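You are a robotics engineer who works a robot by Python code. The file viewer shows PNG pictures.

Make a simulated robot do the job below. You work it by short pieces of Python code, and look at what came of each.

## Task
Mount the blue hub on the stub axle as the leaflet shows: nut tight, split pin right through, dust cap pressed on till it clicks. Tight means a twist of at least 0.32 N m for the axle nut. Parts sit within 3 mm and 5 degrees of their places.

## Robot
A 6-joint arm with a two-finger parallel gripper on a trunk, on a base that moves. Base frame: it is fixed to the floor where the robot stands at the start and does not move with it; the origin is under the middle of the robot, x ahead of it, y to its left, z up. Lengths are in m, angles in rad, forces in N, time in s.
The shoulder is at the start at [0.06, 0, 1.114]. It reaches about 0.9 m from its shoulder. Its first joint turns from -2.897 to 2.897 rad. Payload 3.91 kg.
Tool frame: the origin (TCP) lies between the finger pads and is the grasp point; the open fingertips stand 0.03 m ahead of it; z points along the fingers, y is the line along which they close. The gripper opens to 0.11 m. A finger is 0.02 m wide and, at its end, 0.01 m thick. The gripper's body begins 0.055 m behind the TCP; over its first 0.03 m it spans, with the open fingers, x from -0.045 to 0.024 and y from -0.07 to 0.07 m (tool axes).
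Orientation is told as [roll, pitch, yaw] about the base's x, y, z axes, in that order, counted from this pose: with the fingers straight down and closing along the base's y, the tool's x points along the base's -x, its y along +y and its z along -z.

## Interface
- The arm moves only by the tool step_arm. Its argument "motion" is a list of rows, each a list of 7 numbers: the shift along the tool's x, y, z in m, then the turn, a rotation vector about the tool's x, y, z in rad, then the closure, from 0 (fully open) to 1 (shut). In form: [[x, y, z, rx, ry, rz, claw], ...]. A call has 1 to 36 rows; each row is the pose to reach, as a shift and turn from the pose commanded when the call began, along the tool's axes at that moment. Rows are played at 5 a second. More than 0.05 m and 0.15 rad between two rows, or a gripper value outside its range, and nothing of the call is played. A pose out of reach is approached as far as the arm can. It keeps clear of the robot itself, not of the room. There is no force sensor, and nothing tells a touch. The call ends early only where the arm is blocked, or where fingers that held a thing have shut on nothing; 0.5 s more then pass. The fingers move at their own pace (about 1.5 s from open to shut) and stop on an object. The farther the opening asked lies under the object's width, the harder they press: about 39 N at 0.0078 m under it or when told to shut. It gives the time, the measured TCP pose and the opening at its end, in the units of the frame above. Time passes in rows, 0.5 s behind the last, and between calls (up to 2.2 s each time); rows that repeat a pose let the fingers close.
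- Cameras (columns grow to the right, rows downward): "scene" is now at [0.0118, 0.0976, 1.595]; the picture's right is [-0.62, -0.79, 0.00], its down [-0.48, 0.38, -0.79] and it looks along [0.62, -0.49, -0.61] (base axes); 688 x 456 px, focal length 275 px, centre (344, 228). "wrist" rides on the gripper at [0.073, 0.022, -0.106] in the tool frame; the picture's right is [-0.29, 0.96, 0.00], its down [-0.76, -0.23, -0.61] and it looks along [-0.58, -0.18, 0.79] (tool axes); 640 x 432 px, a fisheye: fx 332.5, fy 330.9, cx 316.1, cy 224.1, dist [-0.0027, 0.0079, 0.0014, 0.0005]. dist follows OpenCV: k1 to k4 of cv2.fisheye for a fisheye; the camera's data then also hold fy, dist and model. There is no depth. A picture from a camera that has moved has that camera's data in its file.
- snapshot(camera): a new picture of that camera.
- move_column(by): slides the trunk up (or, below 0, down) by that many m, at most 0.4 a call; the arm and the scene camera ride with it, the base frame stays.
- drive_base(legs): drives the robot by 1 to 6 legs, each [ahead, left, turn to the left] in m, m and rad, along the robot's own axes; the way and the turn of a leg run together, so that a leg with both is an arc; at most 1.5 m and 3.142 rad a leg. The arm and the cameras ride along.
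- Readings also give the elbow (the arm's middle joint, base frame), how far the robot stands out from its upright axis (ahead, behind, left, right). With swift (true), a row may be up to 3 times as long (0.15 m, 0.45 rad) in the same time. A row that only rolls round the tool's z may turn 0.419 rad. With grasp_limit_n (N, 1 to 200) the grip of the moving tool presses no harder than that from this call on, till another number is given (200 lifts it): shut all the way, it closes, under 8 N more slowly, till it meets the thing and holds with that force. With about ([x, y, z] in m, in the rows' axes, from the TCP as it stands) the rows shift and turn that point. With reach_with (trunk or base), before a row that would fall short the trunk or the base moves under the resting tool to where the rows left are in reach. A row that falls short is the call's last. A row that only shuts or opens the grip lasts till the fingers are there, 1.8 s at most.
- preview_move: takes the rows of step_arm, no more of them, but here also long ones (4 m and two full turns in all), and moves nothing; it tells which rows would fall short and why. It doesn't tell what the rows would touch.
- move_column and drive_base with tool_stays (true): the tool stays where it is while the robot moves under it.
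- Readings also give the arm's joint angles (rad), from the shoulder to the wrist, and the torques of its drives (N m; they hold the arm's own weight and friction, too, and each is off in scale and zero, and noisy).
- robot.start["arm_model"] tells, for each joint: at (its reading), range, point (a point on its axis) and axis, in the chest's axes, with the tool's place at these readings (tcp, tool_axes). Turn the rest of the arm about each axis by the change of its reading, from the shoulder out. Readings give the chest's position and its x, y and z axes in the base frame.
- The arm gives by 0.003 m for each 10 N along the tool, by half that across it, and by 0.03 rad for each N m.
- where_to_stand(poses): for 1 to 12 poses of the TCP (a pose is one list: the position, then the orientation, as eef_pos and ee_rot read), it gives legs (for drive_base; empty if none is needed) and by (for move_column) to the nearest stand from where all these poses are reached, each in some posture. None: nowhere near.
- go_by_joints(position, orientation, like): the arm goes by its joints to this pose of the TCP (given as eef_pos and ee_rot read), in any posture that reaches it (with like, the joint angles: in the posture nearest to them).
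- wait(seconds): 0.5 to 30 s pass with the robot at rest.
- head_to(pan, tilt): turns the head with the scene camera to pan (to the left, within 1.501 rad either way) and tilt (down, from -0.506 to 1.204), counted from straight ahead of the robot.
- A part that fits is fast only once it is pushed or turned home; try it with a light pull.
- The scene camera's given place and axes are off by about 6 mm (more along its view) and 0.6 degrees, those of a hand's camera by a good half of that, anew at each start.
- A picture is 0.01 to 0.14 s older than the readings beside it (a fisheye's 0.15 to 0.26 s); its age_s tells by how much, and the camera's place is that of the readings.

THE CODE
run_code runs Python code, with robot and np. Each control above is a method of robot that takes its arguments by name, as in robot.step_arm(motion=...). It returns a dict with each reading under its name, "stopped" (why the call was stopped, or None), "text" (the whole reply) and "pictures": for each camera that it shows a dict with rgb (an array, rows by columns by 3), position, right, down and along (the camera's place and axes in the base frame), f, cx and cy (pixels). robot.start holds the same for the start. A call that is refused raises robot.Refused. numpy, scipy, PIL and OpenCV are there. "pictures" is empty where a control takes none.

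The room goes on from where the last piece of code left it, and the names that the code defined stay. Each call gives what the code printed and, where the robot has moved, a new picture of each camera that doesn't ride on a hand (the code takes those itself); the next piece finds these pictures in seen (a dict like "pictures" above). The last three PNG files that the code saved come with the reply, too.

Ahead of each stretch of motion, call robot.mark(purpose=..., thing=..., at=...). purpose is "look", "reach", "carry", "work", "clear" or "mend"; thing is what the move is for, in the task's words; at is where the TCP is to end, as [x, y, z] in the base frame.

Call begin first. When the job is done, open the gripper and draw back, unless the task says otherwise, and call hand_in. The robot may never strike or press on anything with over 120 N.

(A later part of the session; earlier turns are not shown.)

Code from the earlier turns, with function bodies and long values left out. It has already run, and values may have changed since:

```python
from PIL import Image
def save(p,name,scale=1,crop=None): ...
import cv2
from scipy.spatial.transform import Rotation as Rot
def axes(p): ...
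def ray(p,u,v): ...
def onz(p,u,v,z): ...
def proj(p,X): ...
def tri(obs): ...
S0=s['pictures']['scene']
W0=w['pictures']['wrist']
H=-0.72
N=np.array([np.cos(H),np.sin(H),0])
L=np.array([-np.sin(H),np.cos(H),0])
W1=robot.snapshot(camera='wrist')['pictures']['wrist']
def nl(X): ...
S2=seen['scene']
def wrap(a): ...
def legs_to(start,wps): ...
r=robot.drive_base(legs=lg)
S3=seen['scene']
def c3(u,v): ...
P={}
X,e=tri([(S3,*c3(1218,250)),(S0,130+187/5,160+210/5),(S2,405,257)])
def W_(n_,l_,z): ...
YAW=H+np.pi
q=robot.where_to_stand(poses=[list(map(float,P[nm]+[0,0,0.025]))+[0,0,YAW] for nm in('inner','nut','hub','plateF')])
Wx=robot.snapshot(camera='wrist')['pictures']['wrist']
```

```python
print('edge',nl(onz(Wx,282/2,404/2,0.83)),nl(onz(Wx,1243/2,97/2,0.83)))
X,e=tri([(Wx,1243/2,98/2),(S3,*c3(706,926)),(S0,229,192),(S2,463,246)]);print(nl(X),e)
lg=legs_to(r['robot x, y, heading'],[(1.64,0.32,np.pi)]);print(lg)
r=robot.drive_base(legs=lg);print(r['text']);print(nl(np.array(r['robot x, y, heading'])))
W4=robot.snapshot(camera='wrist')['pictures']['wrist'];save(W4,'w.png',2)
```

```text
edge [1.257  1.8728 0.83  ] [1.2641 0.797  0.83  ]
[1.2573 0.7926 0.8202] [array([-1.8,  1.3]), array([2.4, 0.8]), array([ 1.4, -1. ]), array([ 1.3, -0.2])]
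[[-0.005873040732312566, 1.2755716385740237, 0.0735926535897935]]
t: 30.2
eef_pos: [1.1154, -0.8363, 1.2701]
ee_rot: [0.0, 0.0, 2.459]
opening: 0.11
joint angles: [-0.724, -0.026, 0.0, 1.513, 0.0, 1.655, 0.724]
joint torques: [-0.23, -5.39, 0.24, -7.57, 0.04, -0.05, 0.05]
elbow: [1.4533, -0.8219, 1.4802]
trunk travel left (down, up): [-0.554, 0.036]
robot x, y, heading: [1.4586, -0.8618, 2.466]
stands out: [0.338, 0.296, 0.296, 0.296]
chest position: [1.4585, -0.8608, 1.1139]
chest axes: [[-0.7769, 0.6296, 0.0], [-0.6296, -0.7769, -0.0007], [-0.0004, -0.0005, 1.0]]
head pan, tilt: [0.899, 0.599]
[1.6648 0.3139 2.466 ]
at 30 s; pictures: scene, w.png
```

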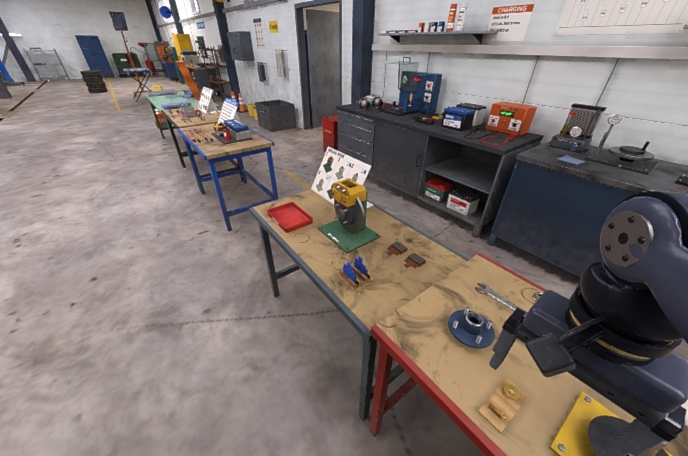

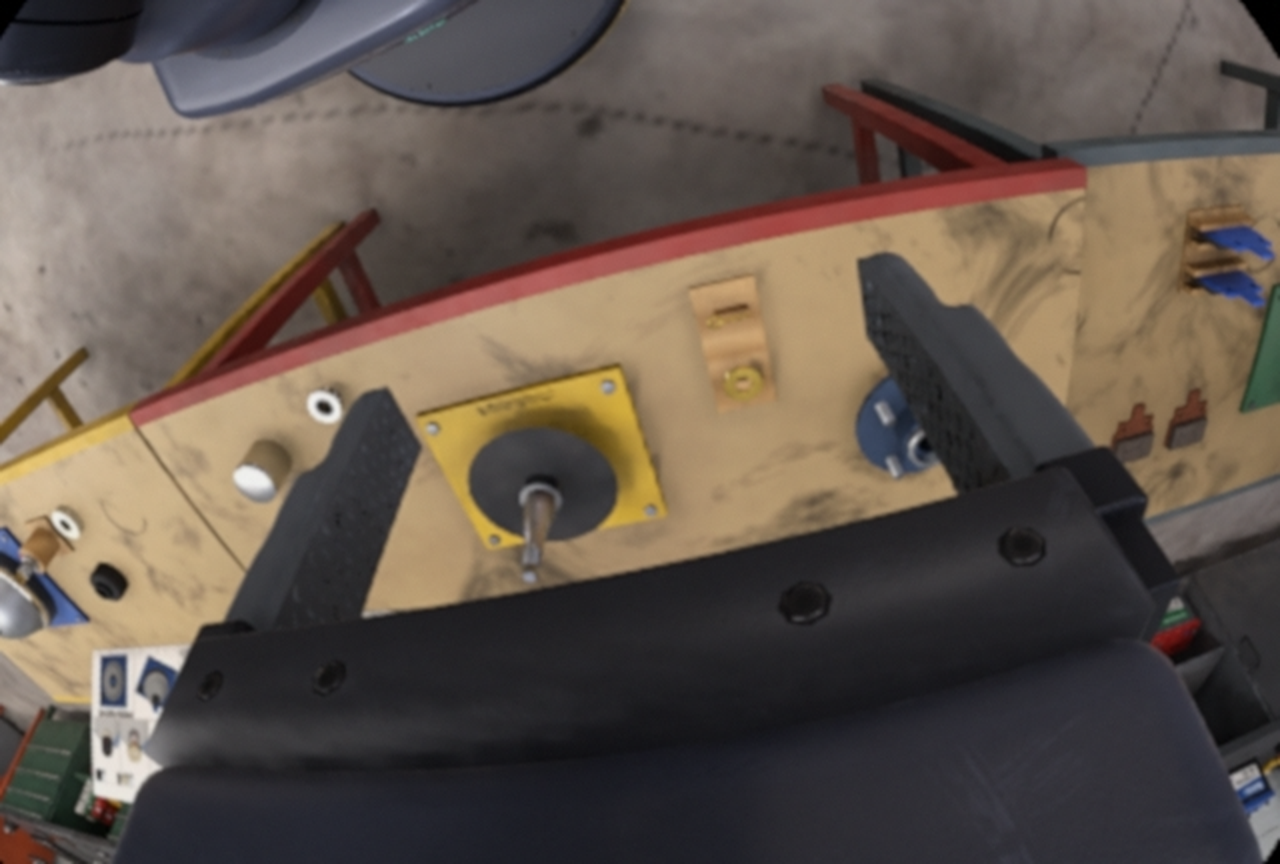

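```python
from scipy.spatial.transform import Slerp
from PIL import ImageDraw
S4=seen['scene']
R0=np.diag([-1.,1,-1])
def Rof(e): return Rot.from_euler('xyz',e).as_matrix()@R0
def eul(R): return Rot.from_matrix(R@R0.T).as_euler('xyz')
def Rt(yaw=0,pitch=0,roll=0): return Rof([roll,pitch,YAW+yaw])
def pose(r): return np.array(r['eef_pos']),Rof(r['ee_rot'])
pp,RR=pose(r)
CAMp=RR.T@(W4['position']-pp);CAMR=RR.T@axes(W4);print(CAMp,CAMR)
def camat(p,R):
    c=dict(W4);A=R@CAMR;c.update(position=p+R@CAMp,right=A[:,0],down=A[:,1],along=A[:,2]);return c
LF=np.array([W_(0.83,0.30,0.825),W_(0.86,0.715,0.825),W_(0.715,0.728,1.088),W_(0.68,0.313,1.088)])
im=Image.fromarray(W4['rgb']).resize((1280,864));d=ImageDraw.Draw(im)
for col,(p,R) in zip(('red','lime','cyan'),[(W_(0.93,0.52,1.10),Rt(0.1,-0.68)),(W_(0.88,0.52,1.10),Rt(0.1,-0.6)),(W_(0.97,0.50,1.12),Rt(0.05,-0.68))]):
    c=camat(p,R)
    for i in range(4):
        pts=proj(c,np.linspace(LF[i],LF[(i+1)%4],12))*2;d.line([tuple(q) for q in pts],fill=col,width=2)
    nrm=np.cross(LF[1]-LF[0],LF[3]-LF[0]);nrm/=np.linalg.norm(nrm)
    print(col,(p+R[:,2]*0.03-LF[0])@nrm,(c['position']-LF[0])@nrm,nl(R[:,2]),nl(p-0.205*R[:,2]))
im.save('w.png')
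```

```text
[ 0.0723  0.0216 -0.1056] [[-0.2895 -0.7605 -0.5813]
 [ 0.9572 -0.2286 -0.1776]
 [ 0.0022 -0.6078  0.7941]]
red 0.1816937663565877 0.3356902775689143 [-0.6257 -0.0628 -0.7776] [1.0583 0.5329 1.2594]
lime 0.1393468243688178 0.29438273303875057 [-0.5618 -0.0564 -0.8253] [0.9952 0.5316 1.2692]
cyan 0.2273855226042613 0.3813549075848788 [-0.628  -0.0314 -0.7776] [1.0987 0.5064 1.2794]
at 30 s; pictures: w.png
```

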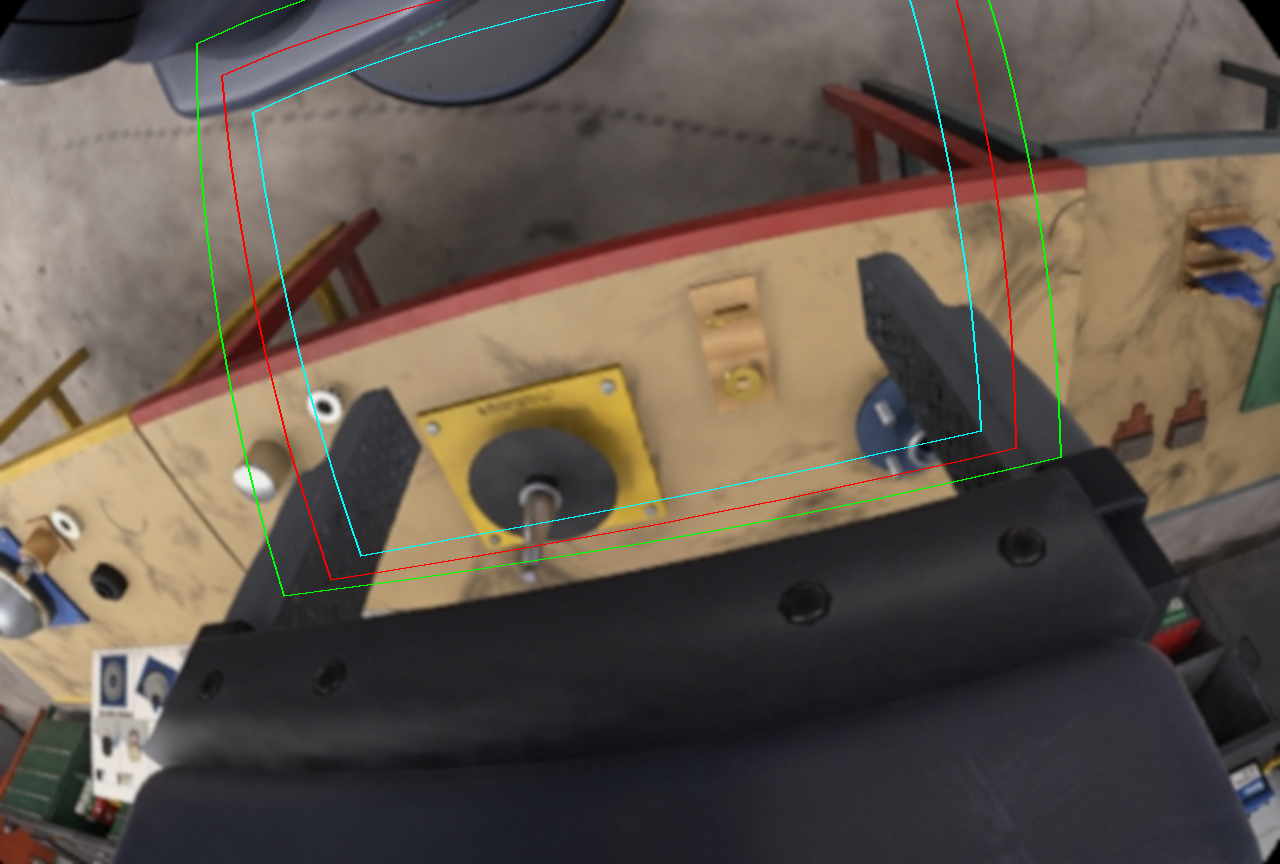

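```python
class St: pass
C=St();C.p,C.R=pose(r);C.claw=0.0;C.r=r
def resync(r_):
    C.p,C.R=pose(r_);C.r=r_
def claw_for(w): return float(np.clip(1-w/0.11,0,1))
def rows_abs(lst):
    return [list(map(float,C.R.T@(p-C.p)))+list(map(float,Rot.from_matrix(C.R.T@R).as_rotvec()))+[float(c)] for p,R,c in lst]
def play(lst,show=True,**kw):
    rr=robot.step_arm(motion=rows_abs(lst),**kw)
    C.p,C.R,C.claw=np.array(lst[-1][0],float),lst[-1][1],lst[-1][2];C.r=rr
    p,R=pose(rr)
    if show: print('t',rr['t'],'stopped',rr['stopped'],'tcp',nl(p),'err mm',nl(p-C.p)*1000,'rot err',nl(Rot.from_matrix(R@C.R.T).as_rotvec()),'open',rr['opening'],'\n  q',rr['joint angles'],'tau',rr['joint torques'])
    if rr['stopped']: print(rr['text']);resync(rr)
    return rr
def path(wps,v=0.04,w=0.12,ease=True,blend=0.0,start=None):
    # wps: (p,R,claw); rows along the polyline, corners rounded by smoothing
    P_=[start or (C.p,C.R,C.claw)]
    for p,R,c in wps: P_.append((P_[-1][0] if p is None else np.array(p,float),P_[-1][1] if R is None else R,P_[-1][2] if c is None else c))
    T=[0]
    for a,b in zip(P_[:-1],P_[1:]):
        T.append(T[-1]+max(np.linalg.norm(b[0]-a[0])/v,Rot.from_matrix(a[1].T@b[1]).magnitude()/w,1e-3))
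    n=max(1,int(np.ceil(T[-1]+(1.0 if ease and T[-1]>1.5 else 0))))
    sp=np.ones(n)
    if ease and n>=3: sp[0]=0.55;sp[-1]=0.45
    ts=np.clip(np.cumsum(sp)/sp.sum()*T[-1],0,T[-1])
    sl=Slerp(T,Rot.from_matrix([x[1] for x in P_]));pts=np.array([x[0] for x in P_])
    f=lambda t:np.array([np.interp(t,T,pts[:,k]) for k in range(3)])
    out=[]
    for t in ts:
        b=min(blend,t,T[-1]-t)
        out.append((np.mean([f(t+k) for k in np.linspace(-b,b,9)],0),sl(t).as_matrix(),np.interp(t,T,[x[2] for x in P_])))
    return out
def go(wps,v=0.04,w=0.12,blend=0.0,**kw):
    l=path(wps,v,w,blend=blend)
    for i in range(0,len(l),36):
        rr=play(l[i:i+36],**kw)
        if rr['stopped']: break
    return rr
def mark(pu,th,at): robot.mark(purpose=pu,thing=th,at=[float(x) for x in at])
def wsnap(): return robot.snapshot(camera='wrist')['pictures']['wrist']
def ssnap(): return robot.snapshot(camera='scene')['pictures']['scene']
def rect(p,O,U,Vv,w_,h_):
    u,v=np.meshgrid((np.arange(w_)+.5)/w_,(np.arange(h_)+.5)/h_)
    X=O+u.reshape(-1,1)*U+v.reshape(-1,1)*Vv; q=proj(p,X).astype(np.float32)-0.5
    return cv2.remap(p['rgb'],q[:,0].reshape(h_,w_),q[:,1].reshape(h_,w_),cv2.INTER_LANCZOS4)
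t=W_(0.92,0.52,1.10)
mark('look','leaflet',t)
r=go([(t,Rt(0.1,-0.59),0)],v=0.048)
W5=wsnap();save(W5,'w.png',2)
r=robot.head_to(pan=0.0,tilt=0.95)
U=LF[2]-LF[3];Vv=LF[0]-LF[3]
Image.fromarray(rect(W5,LF[3]-0.05*U-0.05*Vv,1.1*U,1.1*Vv,1500,1100)).save('lf.png')
```

```text
t 34.4 stopped None tcp [0.9168 0.5181 1.0995] err mm [-3.1958 -1.8786 -0.5   ] rot err [ 0.0006 -0.006  -0.0026] open 0.11 
  q [0.398, 0.976, 0.0, 0.719, 0.309, 0.934, -0.578] tau [0.57, -23.71, 0.15, -7.38, 0.35, -0.53, 0.0]
at 36 s; pictures: scene, w.png, lf.png
```

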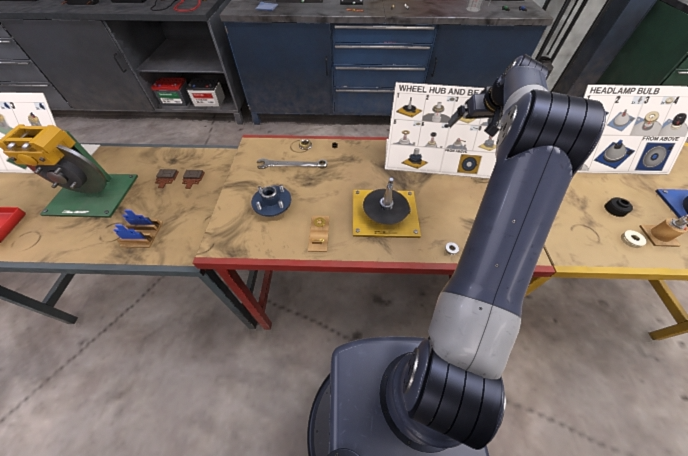

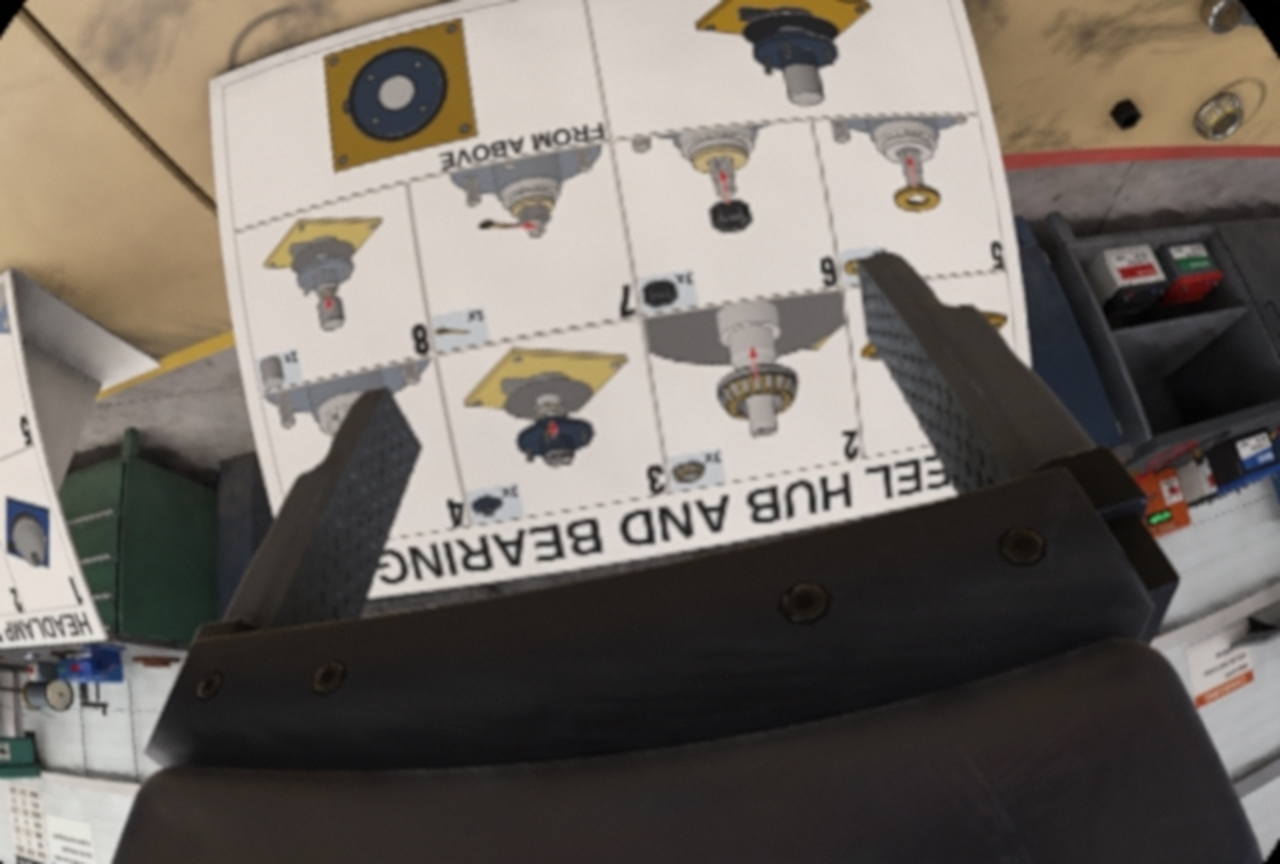

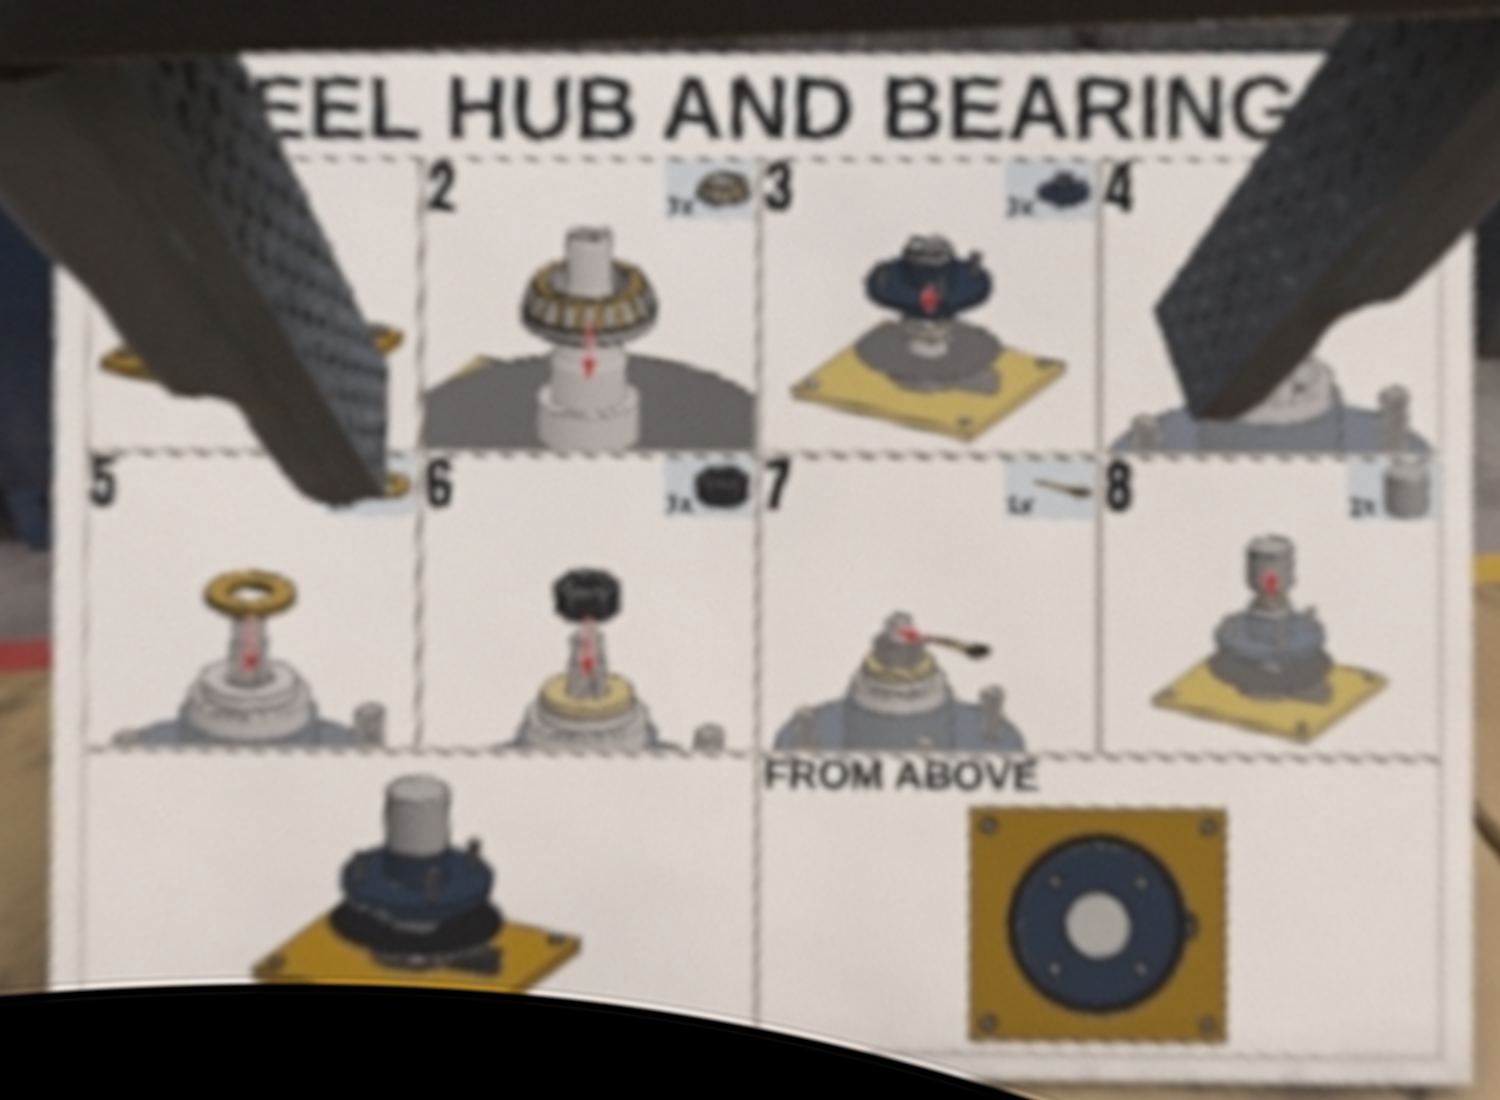

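```python
S5=seen['scene'];print({k:v for k,v in S5.items() if k!='rgb'});print(r['text'])
rx,ry,rh=r['robot x, y, heading']
def inrob(X): d=X[:2]-[rx,ry];return np.array([d@[np.cos(rh),np.sin(rh)],d@[-np.sin(rh),np.cos(rh)],X[2]])
for uv in[(333,352),(345,341),(380,337),(420,338)]:
    print(uv,[inrob(onz(S5,*uv,z)) for z in(0.85,0.9,0.95)])
save(S5,'s.png',5,(190,120,480,280))
save(W4,'w.png',4,(100,110,480,310))
save(W5,'w2.png',10,(540,0,640,90))
```

```text
{'position': array([ 1.3496, -0.9682,  1.5702]), 'right': array([ 0.63  ,  0.7766, -0.0001]), 'down': array([ 0.6322, -0.5129, -0.5807]), 'along': array([-0.4511,  0.3658, -0.8141]), 'f': 274.6, 'cx': 344.0, 'cy': 228.0, 'age_s': 0.034}
t: 36.0
eef_pos: [1.031, -0.215, 1.0994]
ee_rot: [0.0, -0.584, 2.519]
opening: 0.11
joint angles: [0.398, 0.976, 0.0, 0.719, 0.309, 0.934, -0.578]
joint torques: [0.28, -23.53, 0.2, -7.59, 0.3, -0.5, 0.01]
elbow: [1.279, -0.5759, 1.3423]
trunk travel left (down, up): [-0.554, 0.036]
robot x, y, heading: [1.4587, -0.8617, 2.466]
stands out: [0.769, 0.296, 0.296, 0.304]
chest position: [1.4582, -0.8598, 1.1162]
chest axes: [[-0.7769, 0.6297, -0.0012], [-0.6297, -0.7769, 0.0001], [-0.0008, 0.0008, 1.0]]
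head pan, tilt: [0.0, 0.949]
(333, 352) [array([0.1613, 0.1774, 0.85  ]), array([0.1514, 0.1756, 0.9   ]), array([0.1415, 0.1738, 0.95  ])]
(345, 341) [array([0.1866, 0.1479, 0.85  ]), array([0.1749, 0.1482, 0.9   ]), array([0.1632, 0.1484, 0.95  ])]
(380, 337) [array([0.1956, 0.06  , 0.85  ]), array([0.1833, 0.0663, 0.9   ]), array([0.171 , 0.0727, 0.95  ])]
(420, 338) [array([ 0.1926, -0.0401,  0.85  ]), array([ 0.1805, -0.0268,  0.9   ]), array([ 0.1684, -0.0135,  0.95  ])]
at 36 s; pictures: s.png, w.png, w2.png
```

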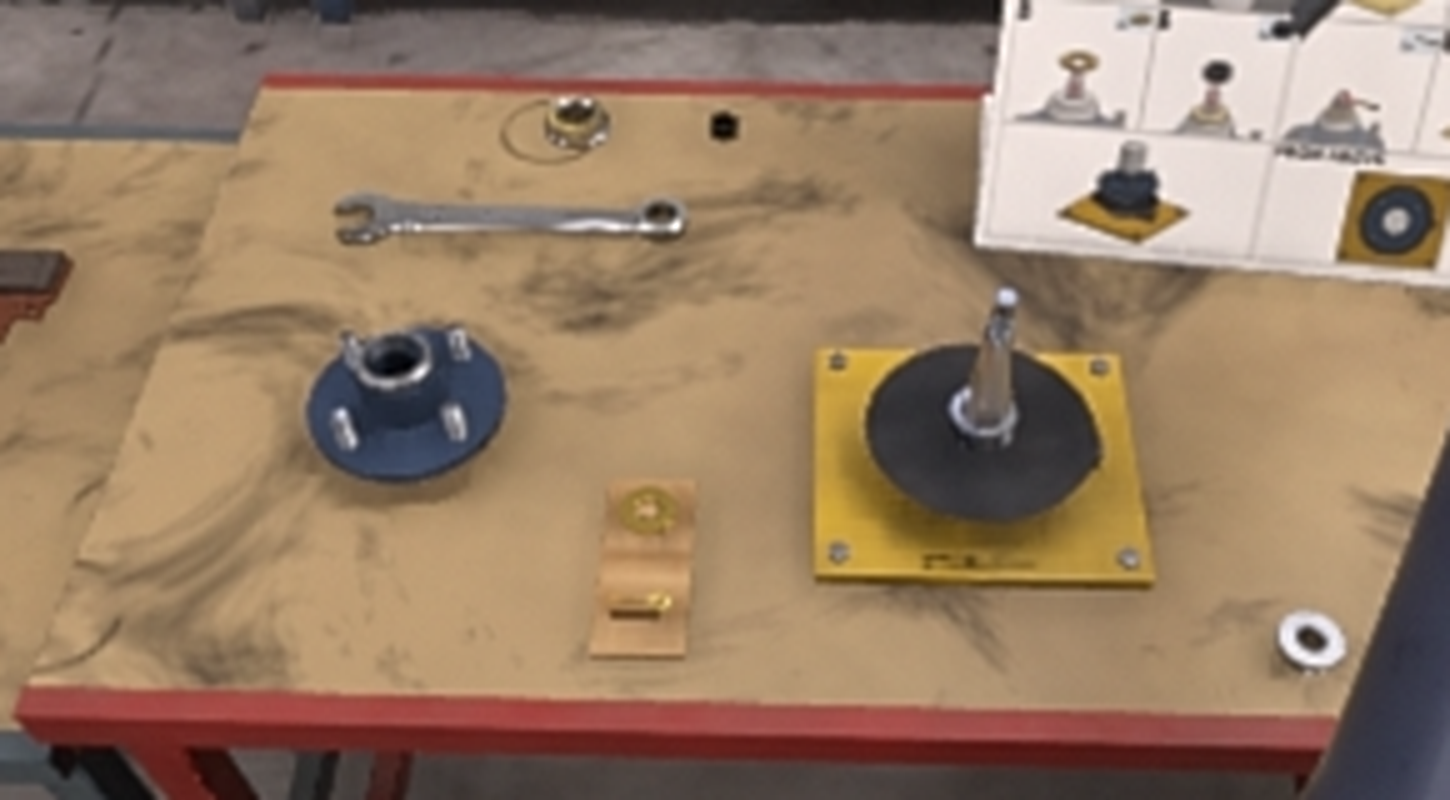

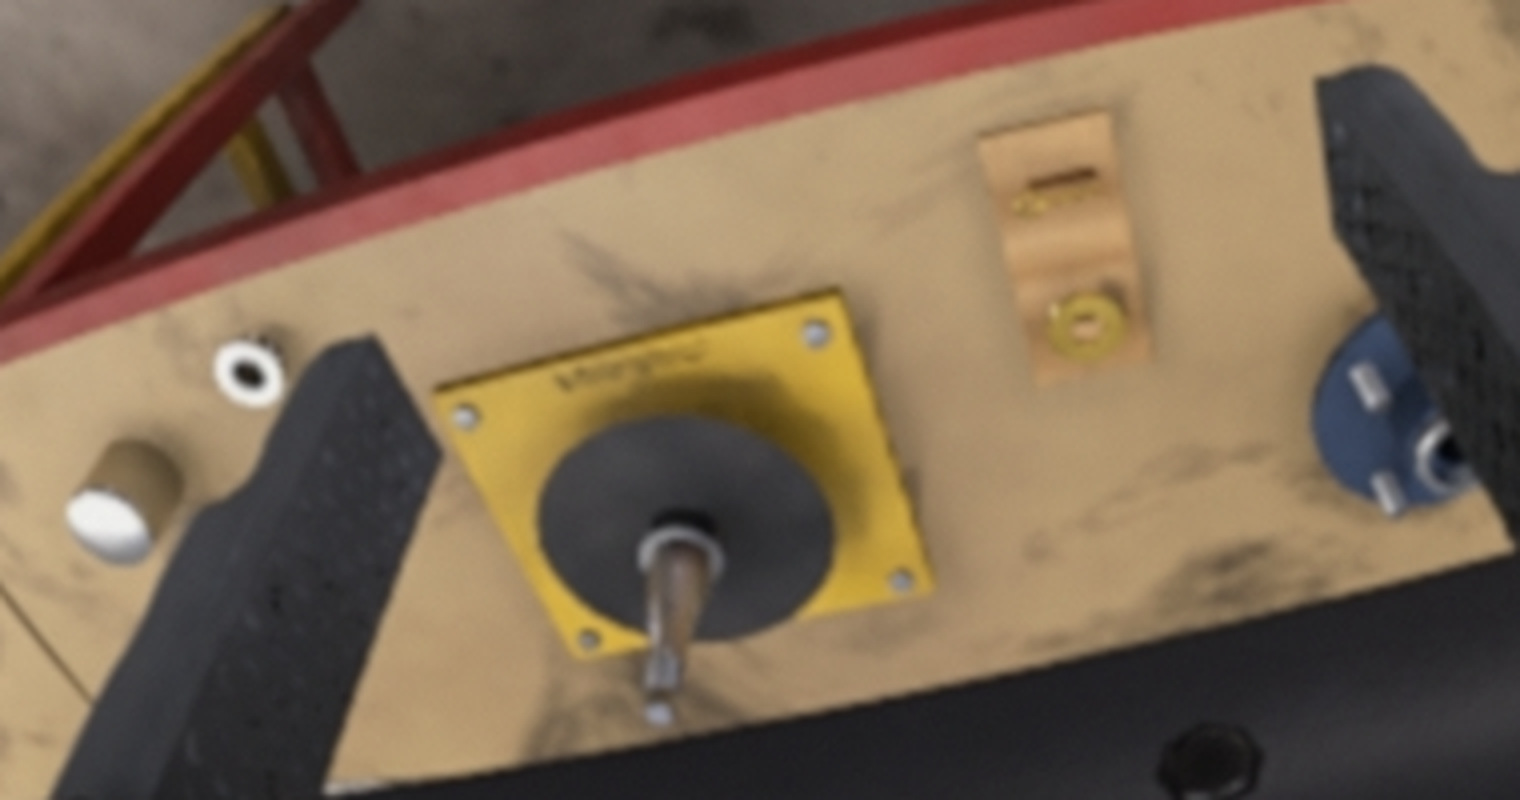

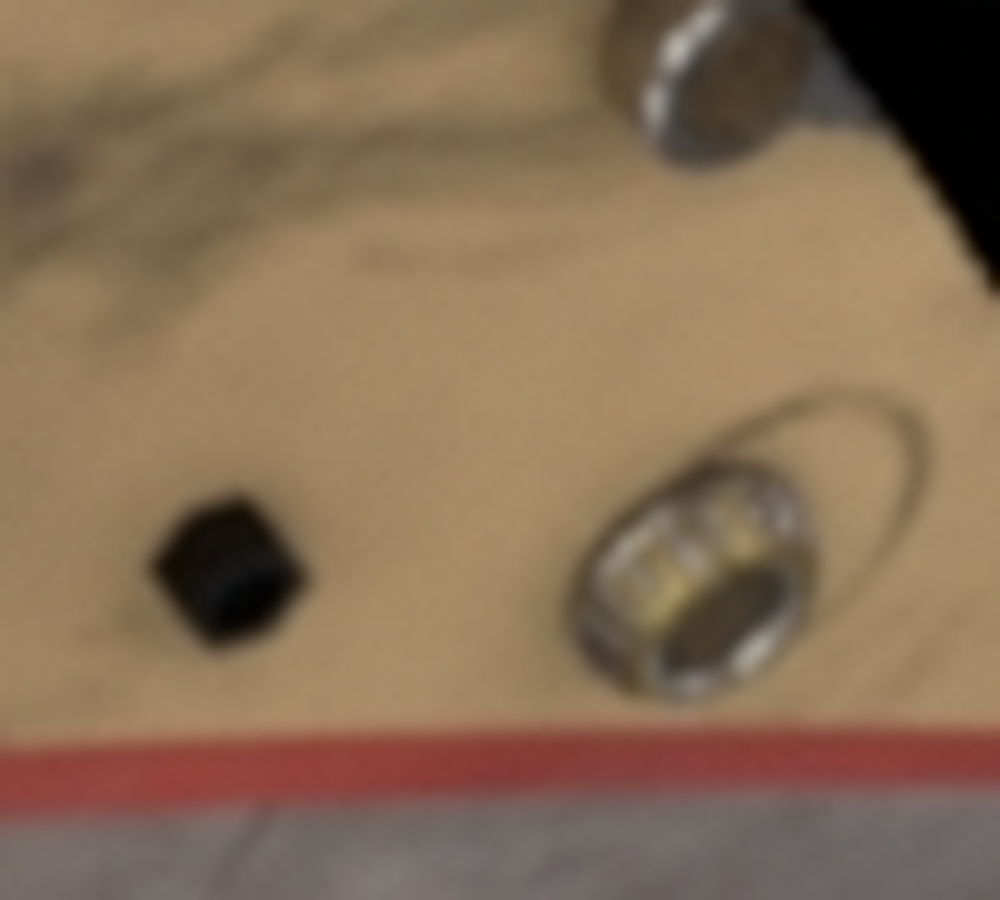

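```python
s5=lambda u,v:(S5,190+u/5,120+v/5)
w4=lambda u,v:(W4,100+u/4,110+v/4)
w5=lambda u,v:(W5,540+u/10,v/10)
def T(nm,obs):
    X,e=tri(obs);P[nm]=X;print(nm,nl(X),[list(map(float,x)) for x in e])
T('inner',[s5(576,111),w5(725,622),(W0,172/2,489/2)])
T('nut',[s5(724,126),w5(229,571),(W1,455/2,392/2),(W0,256/2,516/2)])
T('axle',[s5(1007,297),w4(658,714),(S0,130+908/5,160+130/5),(S3,*c3(510,315))])
T('shoulder',[s5(984,412),w4(680,555),(S0,130+913/5,160+226/5)])
T('hub',[s5(392,359),w4(1458,458),(S0,130+1330/5,160+236/5),(S3,*c3(326,260))])
T('washer',[s5(648,510),w4(1086,326),(S0,130+1141/5,160+237/5),(S3,*c3(346,396))])
T('outer',[s5(1312,640),w4(249,374),(S3,*c3(519,639))])
T('cap',[w4(109,526),(S3,*c3(669,652)),(S2,494,270)])
T('bFL',[s5(838,551),w4(816,333),(S3,*c3(386,461)),(S0,130+1018/5,160+218/5)])
T('bFR',[s5(1129,558),w4(465,417),(S3,*c3(507,552)),(S0,130+836/5,160+214/5)])
T('bBL',[s5(837,361),w4(902,580),])
T('bBR',[s5(1100,367),w4(589,639),(S3,*c3(673,475))])
T('eye',[s5(658,603),w4(1030,204)])
T('cFL',[s5(17,714),(W4,1086/2,167/2),(S3,*c3(30,333)),(S0,130+1490/5,160+182/5)])
for uv in[(135,417),(500,290),(800,208),(1086,167)]: print(nl(onz(W4,uv[0]/2,uv[1]/2,0.825)))
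for uv in[(17,714),(700,728),(1320,748)]: print(nl(onz(*s5(*uv),0.825)))
```

```text
inner [ 0.6956 -0.0388  0.8377] [[-0.1, 0.4], [2.0, 1.7], [1.4, -0.6]]
nut [0.6946 0.0853 0.8259] [[-0.2, 0.3], [2.2, 1.8], [0.3, 1.1], [1.8, -1.2]]
axle [1.0552 0.2865 0.9836] [[1.9, 1.2], [2.4, -0.4], [1.0, -0.9], [1.2, 0.0]]
shoulder [1.0517 0.2891 0.8762] [[2.5, 0.8], [2.1, 1.2], [1.0, 0.0]]
hub [ 1.0344 -0.1052  0.8929] [[2.7, 0.8], [3.0, -1.7], [0.6, -0.4], [0.6, -0.3]]
washer [1.1133 0.0671 0.8367] [[2.1, 1.2], [1.8, 0.0], [1.3, -0.9], [1.0, 0.2]]
outer [1.2001 0.484  0.8421] [[1.4, 0.9], [1.8, -0.0], [0.1, -0.4]]
cap [1.1485 0.6098 0.8701] [[0.8, -0.2], [1.1, 0.6], [1.3, -0.7]]
bFL [1.1417 0.1936 0.8366] [[2.2, 1.2], [1.8, -0.1], [1.2, 0.1], [1.4, -0.8]]
bFR [1.1391 0.3823 0.8361] [[2.2, 1.1], [2.0, 0.1], [1.4, 0.1], [1.4, -0.8]]
bBL [1.0368 0.1818 0.9067] [[-0.1, 0.5], [0.1, 0.8]]
bBR [0.9759 0.3772 0.8401] [[1.4, 1.0], [2.0, 0.1], [0.1, -0.5]]
eye [1.2217 0.0827 0.9026] [[0.8, -0.8], [1.0, -1.7]]
cFL [ 1.2707 -0.3116  0.8164] [[1.8, 1.5], [0.6, -0.5], [0.6, -0.5], [0.7, -0.3]]
[1.2583 0.78   0.825 ]
[1.2615 0.2659 0.825 ]
[ 1.2723 -0.0101  0.825 ]
[ 1.2728 -0.3041  0.825 ]
[ 1.2701 -0.3136  0.825 ]
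[1.2636 0.1044 0.825 ]
[1.2628 0.4781 0.825 ]
at 36 s; pictures: none, as the robot has not moved
```

```python
mark('reach','inner bearing',P['inner']+[0,0,0.015])
r=go([(W_(0.98,0.33,1.11),Rt(0.1,-0.47),0.1)],v=0.048)
W6=wsnap()
Image.fromarray(rect(W6,LF[3]-0.05*U-0.05*Vv,1.1*U,1.1*Vv,1200,880)).save('lf.png')
lg=legs_to(r['robot x, y, heading'],[(1.495,0.12,np.pi)]);print(lg)
r=robot.drive_base(legs=lg);print(r['text']);print(nl(np.array(r['robot x, y, heading'])));resync(r)
W7=wsnap();save(W7,'w.png',2)
```

```text
t 38.3 stopped None tcp [0.9775 0.329  1.1086] err mm [-2.5237 -1.0149 -1.4   ] rot err [0.0044 0.0005 0.0001] open 0.0998 
  q [0.086, 0.721, 0.0, 1.11, 0.084, 0.846, -0.188] tau [0.41, -19.12, 0.22, -7.48, 0.18, -0.45, -0.04]
[[0.1741306863645957, 0.19021022867153956, -0.04440734641020683]]
t: 40.2
eef_pos: [0.714, -0.4171, 1.1096]
ee_rot: [-0.006, -0.472, 2.486]
opening: 0.0998
joint angles: [0.086, 0.716, 0.0, 1.117, 0.084, 0.843, -0.188]
joint torques: [-0.46, -18.7, 0.21, -7.38, 0.06, -0.4, 0.05]
elbow: [1.0052, -0.6996, 1.4063]
trunk travel left (down, up): [-0.554, 0.036]
robot x, y, heading: [1.2002, -0.898, 2.425]
stands out: [0.711, 0.296, 0.296, 0.296]
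chest position: [1.2018, -0.8973, 1.1138]
chest axes: [[-0.753, 0.658, -0.0006], [-0.658, -0.753, -0.0001], [-0.0005, 0.0003, 1.0]]
head pan, tilt: [0.0, 0.949]
[1.4944 0.1163 2.425 ]
at 40 s; pictures: scene, lf.png, w.png
```

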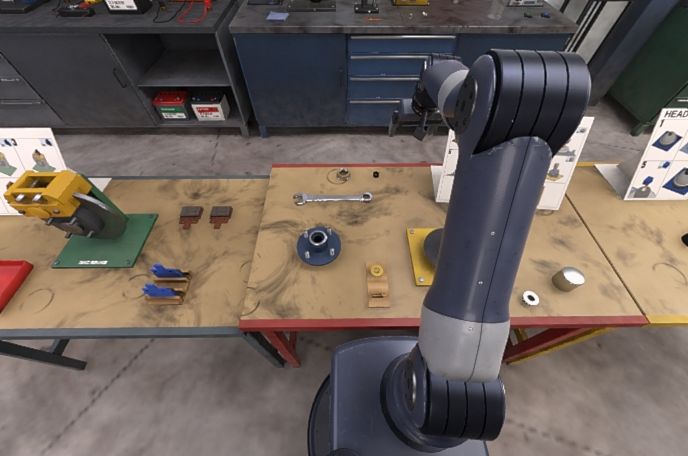

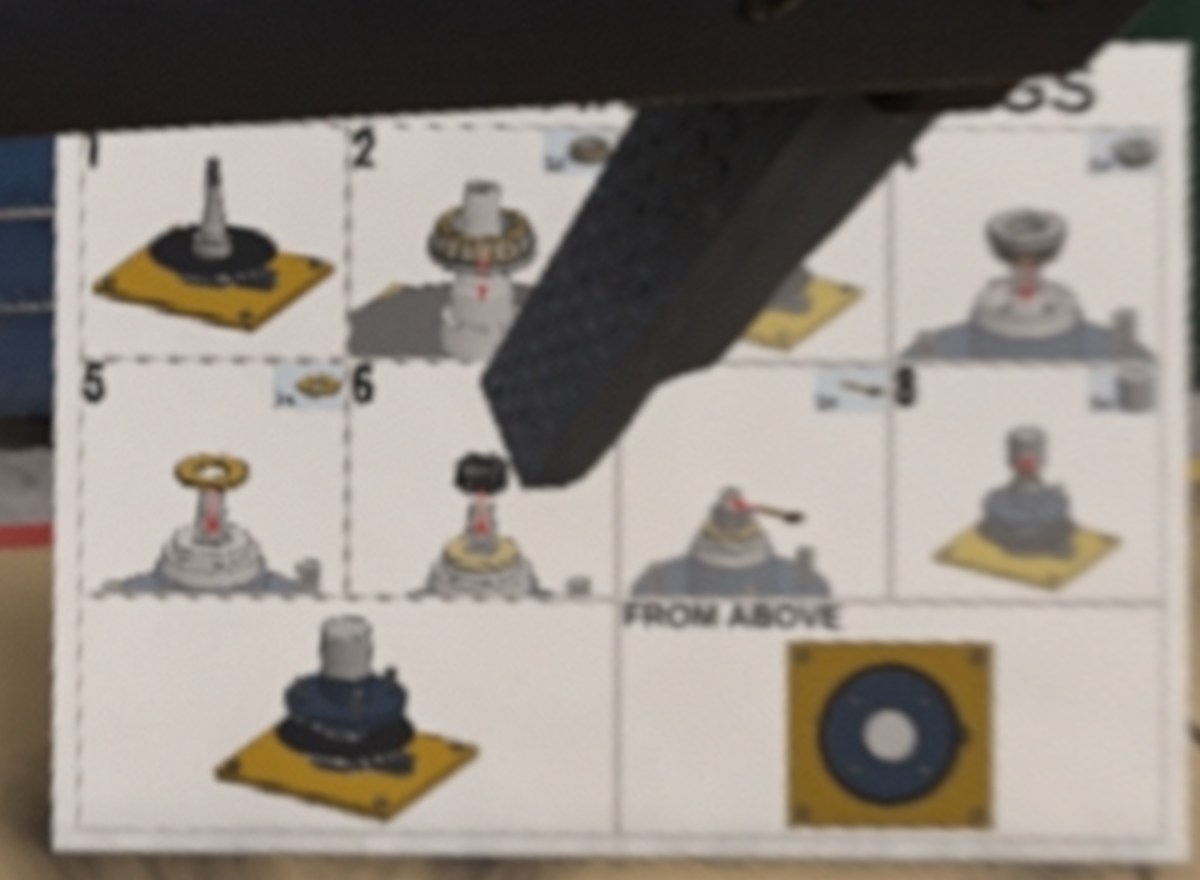

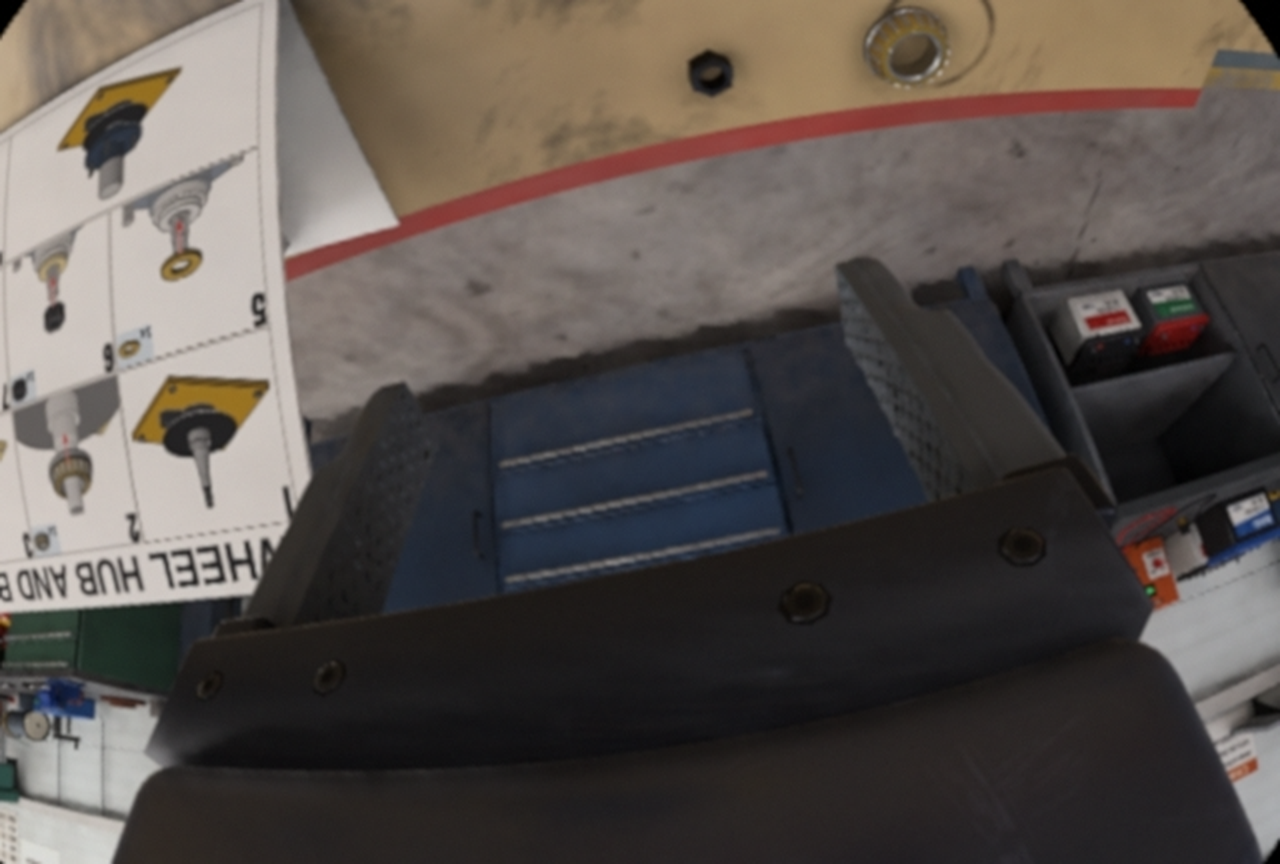

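```python
S7=seen['scene']
T('inner',[w5(725,622),(W7,913/2,54/2),(W0,172/2,489/2)])
T('nut',[w5(229,571),(W1,455/2,392/2),(W7,711/2,73/2)])
for ln in(0.25,0.3,0.35,0.4,0.45):
    R=Rt(0.2,-ln);p=W_(0.692,-0.04,0.83)-0.03*R[:,2]
    q=robot.preview_move(motion=rows_abs([(p+[0,0,0.1],R,0.3),(p,R,0.3)]));print(ln,q['text'])
save(W7,'w.png',10,(330,0,490,60));save(W6,'w6.png',2)
```

```text
inner [ 0.6973 -0.0364  0.8358] [[1.1, 0.3], [4.1, 1.2], [2.5, -0.3]]
nut [0.6949 0.0891 0.8222] [[-0.4, 0.2], [2.3, -0.2], [4.3, 0.6]]
0.25 would fall short: row 1, 2 (row 1: joint 3 at its end (1 is at the shoulder); short by 0.006 m and 0.0 rad; no clear posture reaches the last pose from here; it does with the base 0.1 m ahead and 0.0 to the left; it does with the tool turned by [0.262, 0.454, 0.0] rad about the base axes; with reach_with the robot looks for a place from which the rows are in reach)
0.3 every row is in reach
0.35 every row is in reach
0.4 every row is in reach
0.45 every row is in reach
at 40 s; pictures: scene, w.png, w6.png
```

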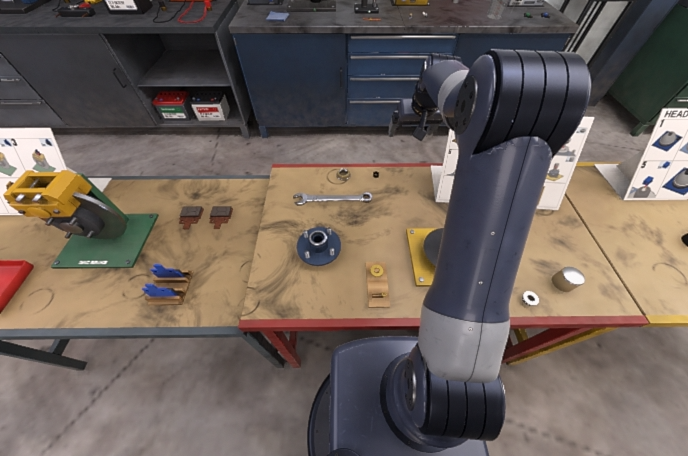

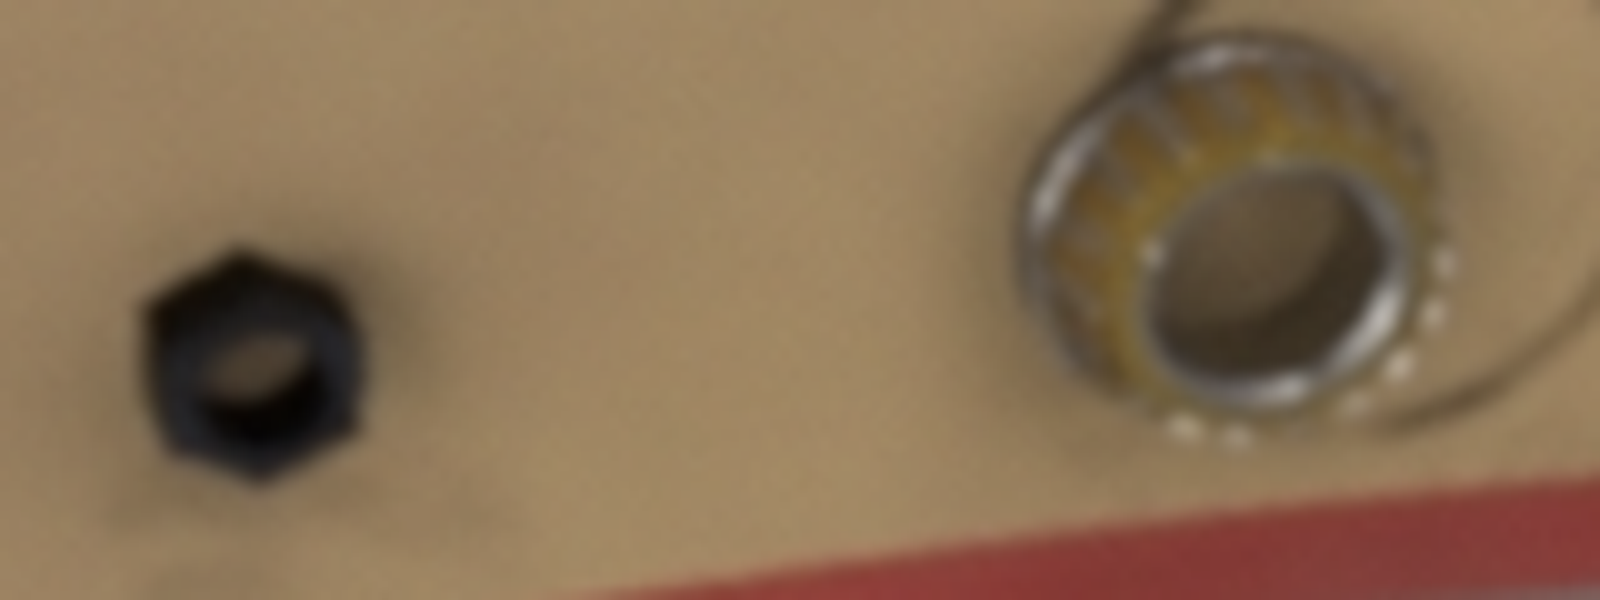

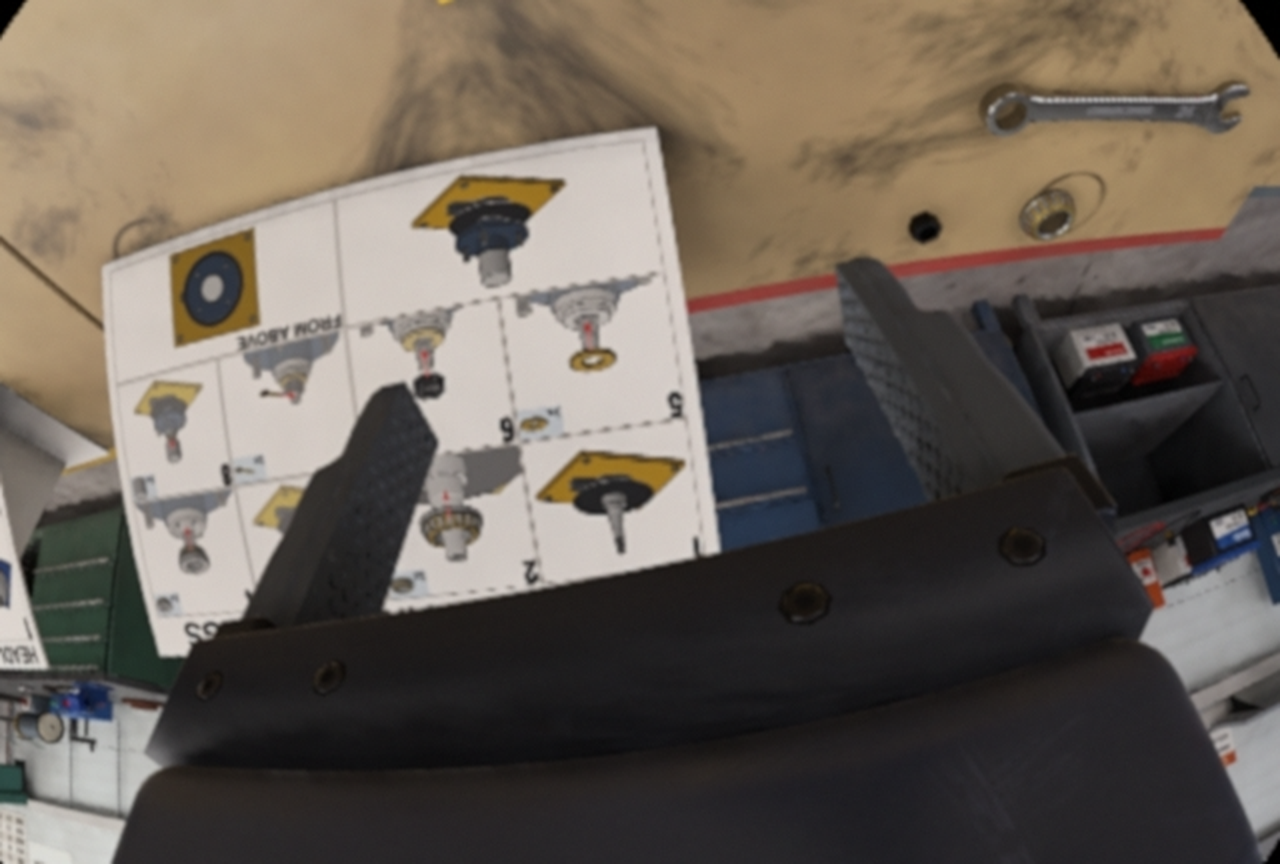

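```python
R1=Rt(0.2,-0.35)
g=W_(0.695,-0.039,0.83)-0.03*R1[:,2]
r=go([(g-0.075*R1[:,2],R1,claw_for(0.075))],v=0.048)
W8=wsnap();save(W8,'w.png',2);r8=r
```

```text
t 42.2 stopped None tcp [ 0.7274 -0.031   0.9276] err mm [-2.9315  0.864  -1.0341] rot err [ 0.003  -0.0055 -0.0013] open 0.0741 
  q [-0.206, 1.278, 0.0, 0.586, -0.005, 0.934, 0.012] tau [0.64, -25.6, 0.25, -7.18, 0.08, -0.33, -0.02]
at 42 s; pictures: scene, w.png
```

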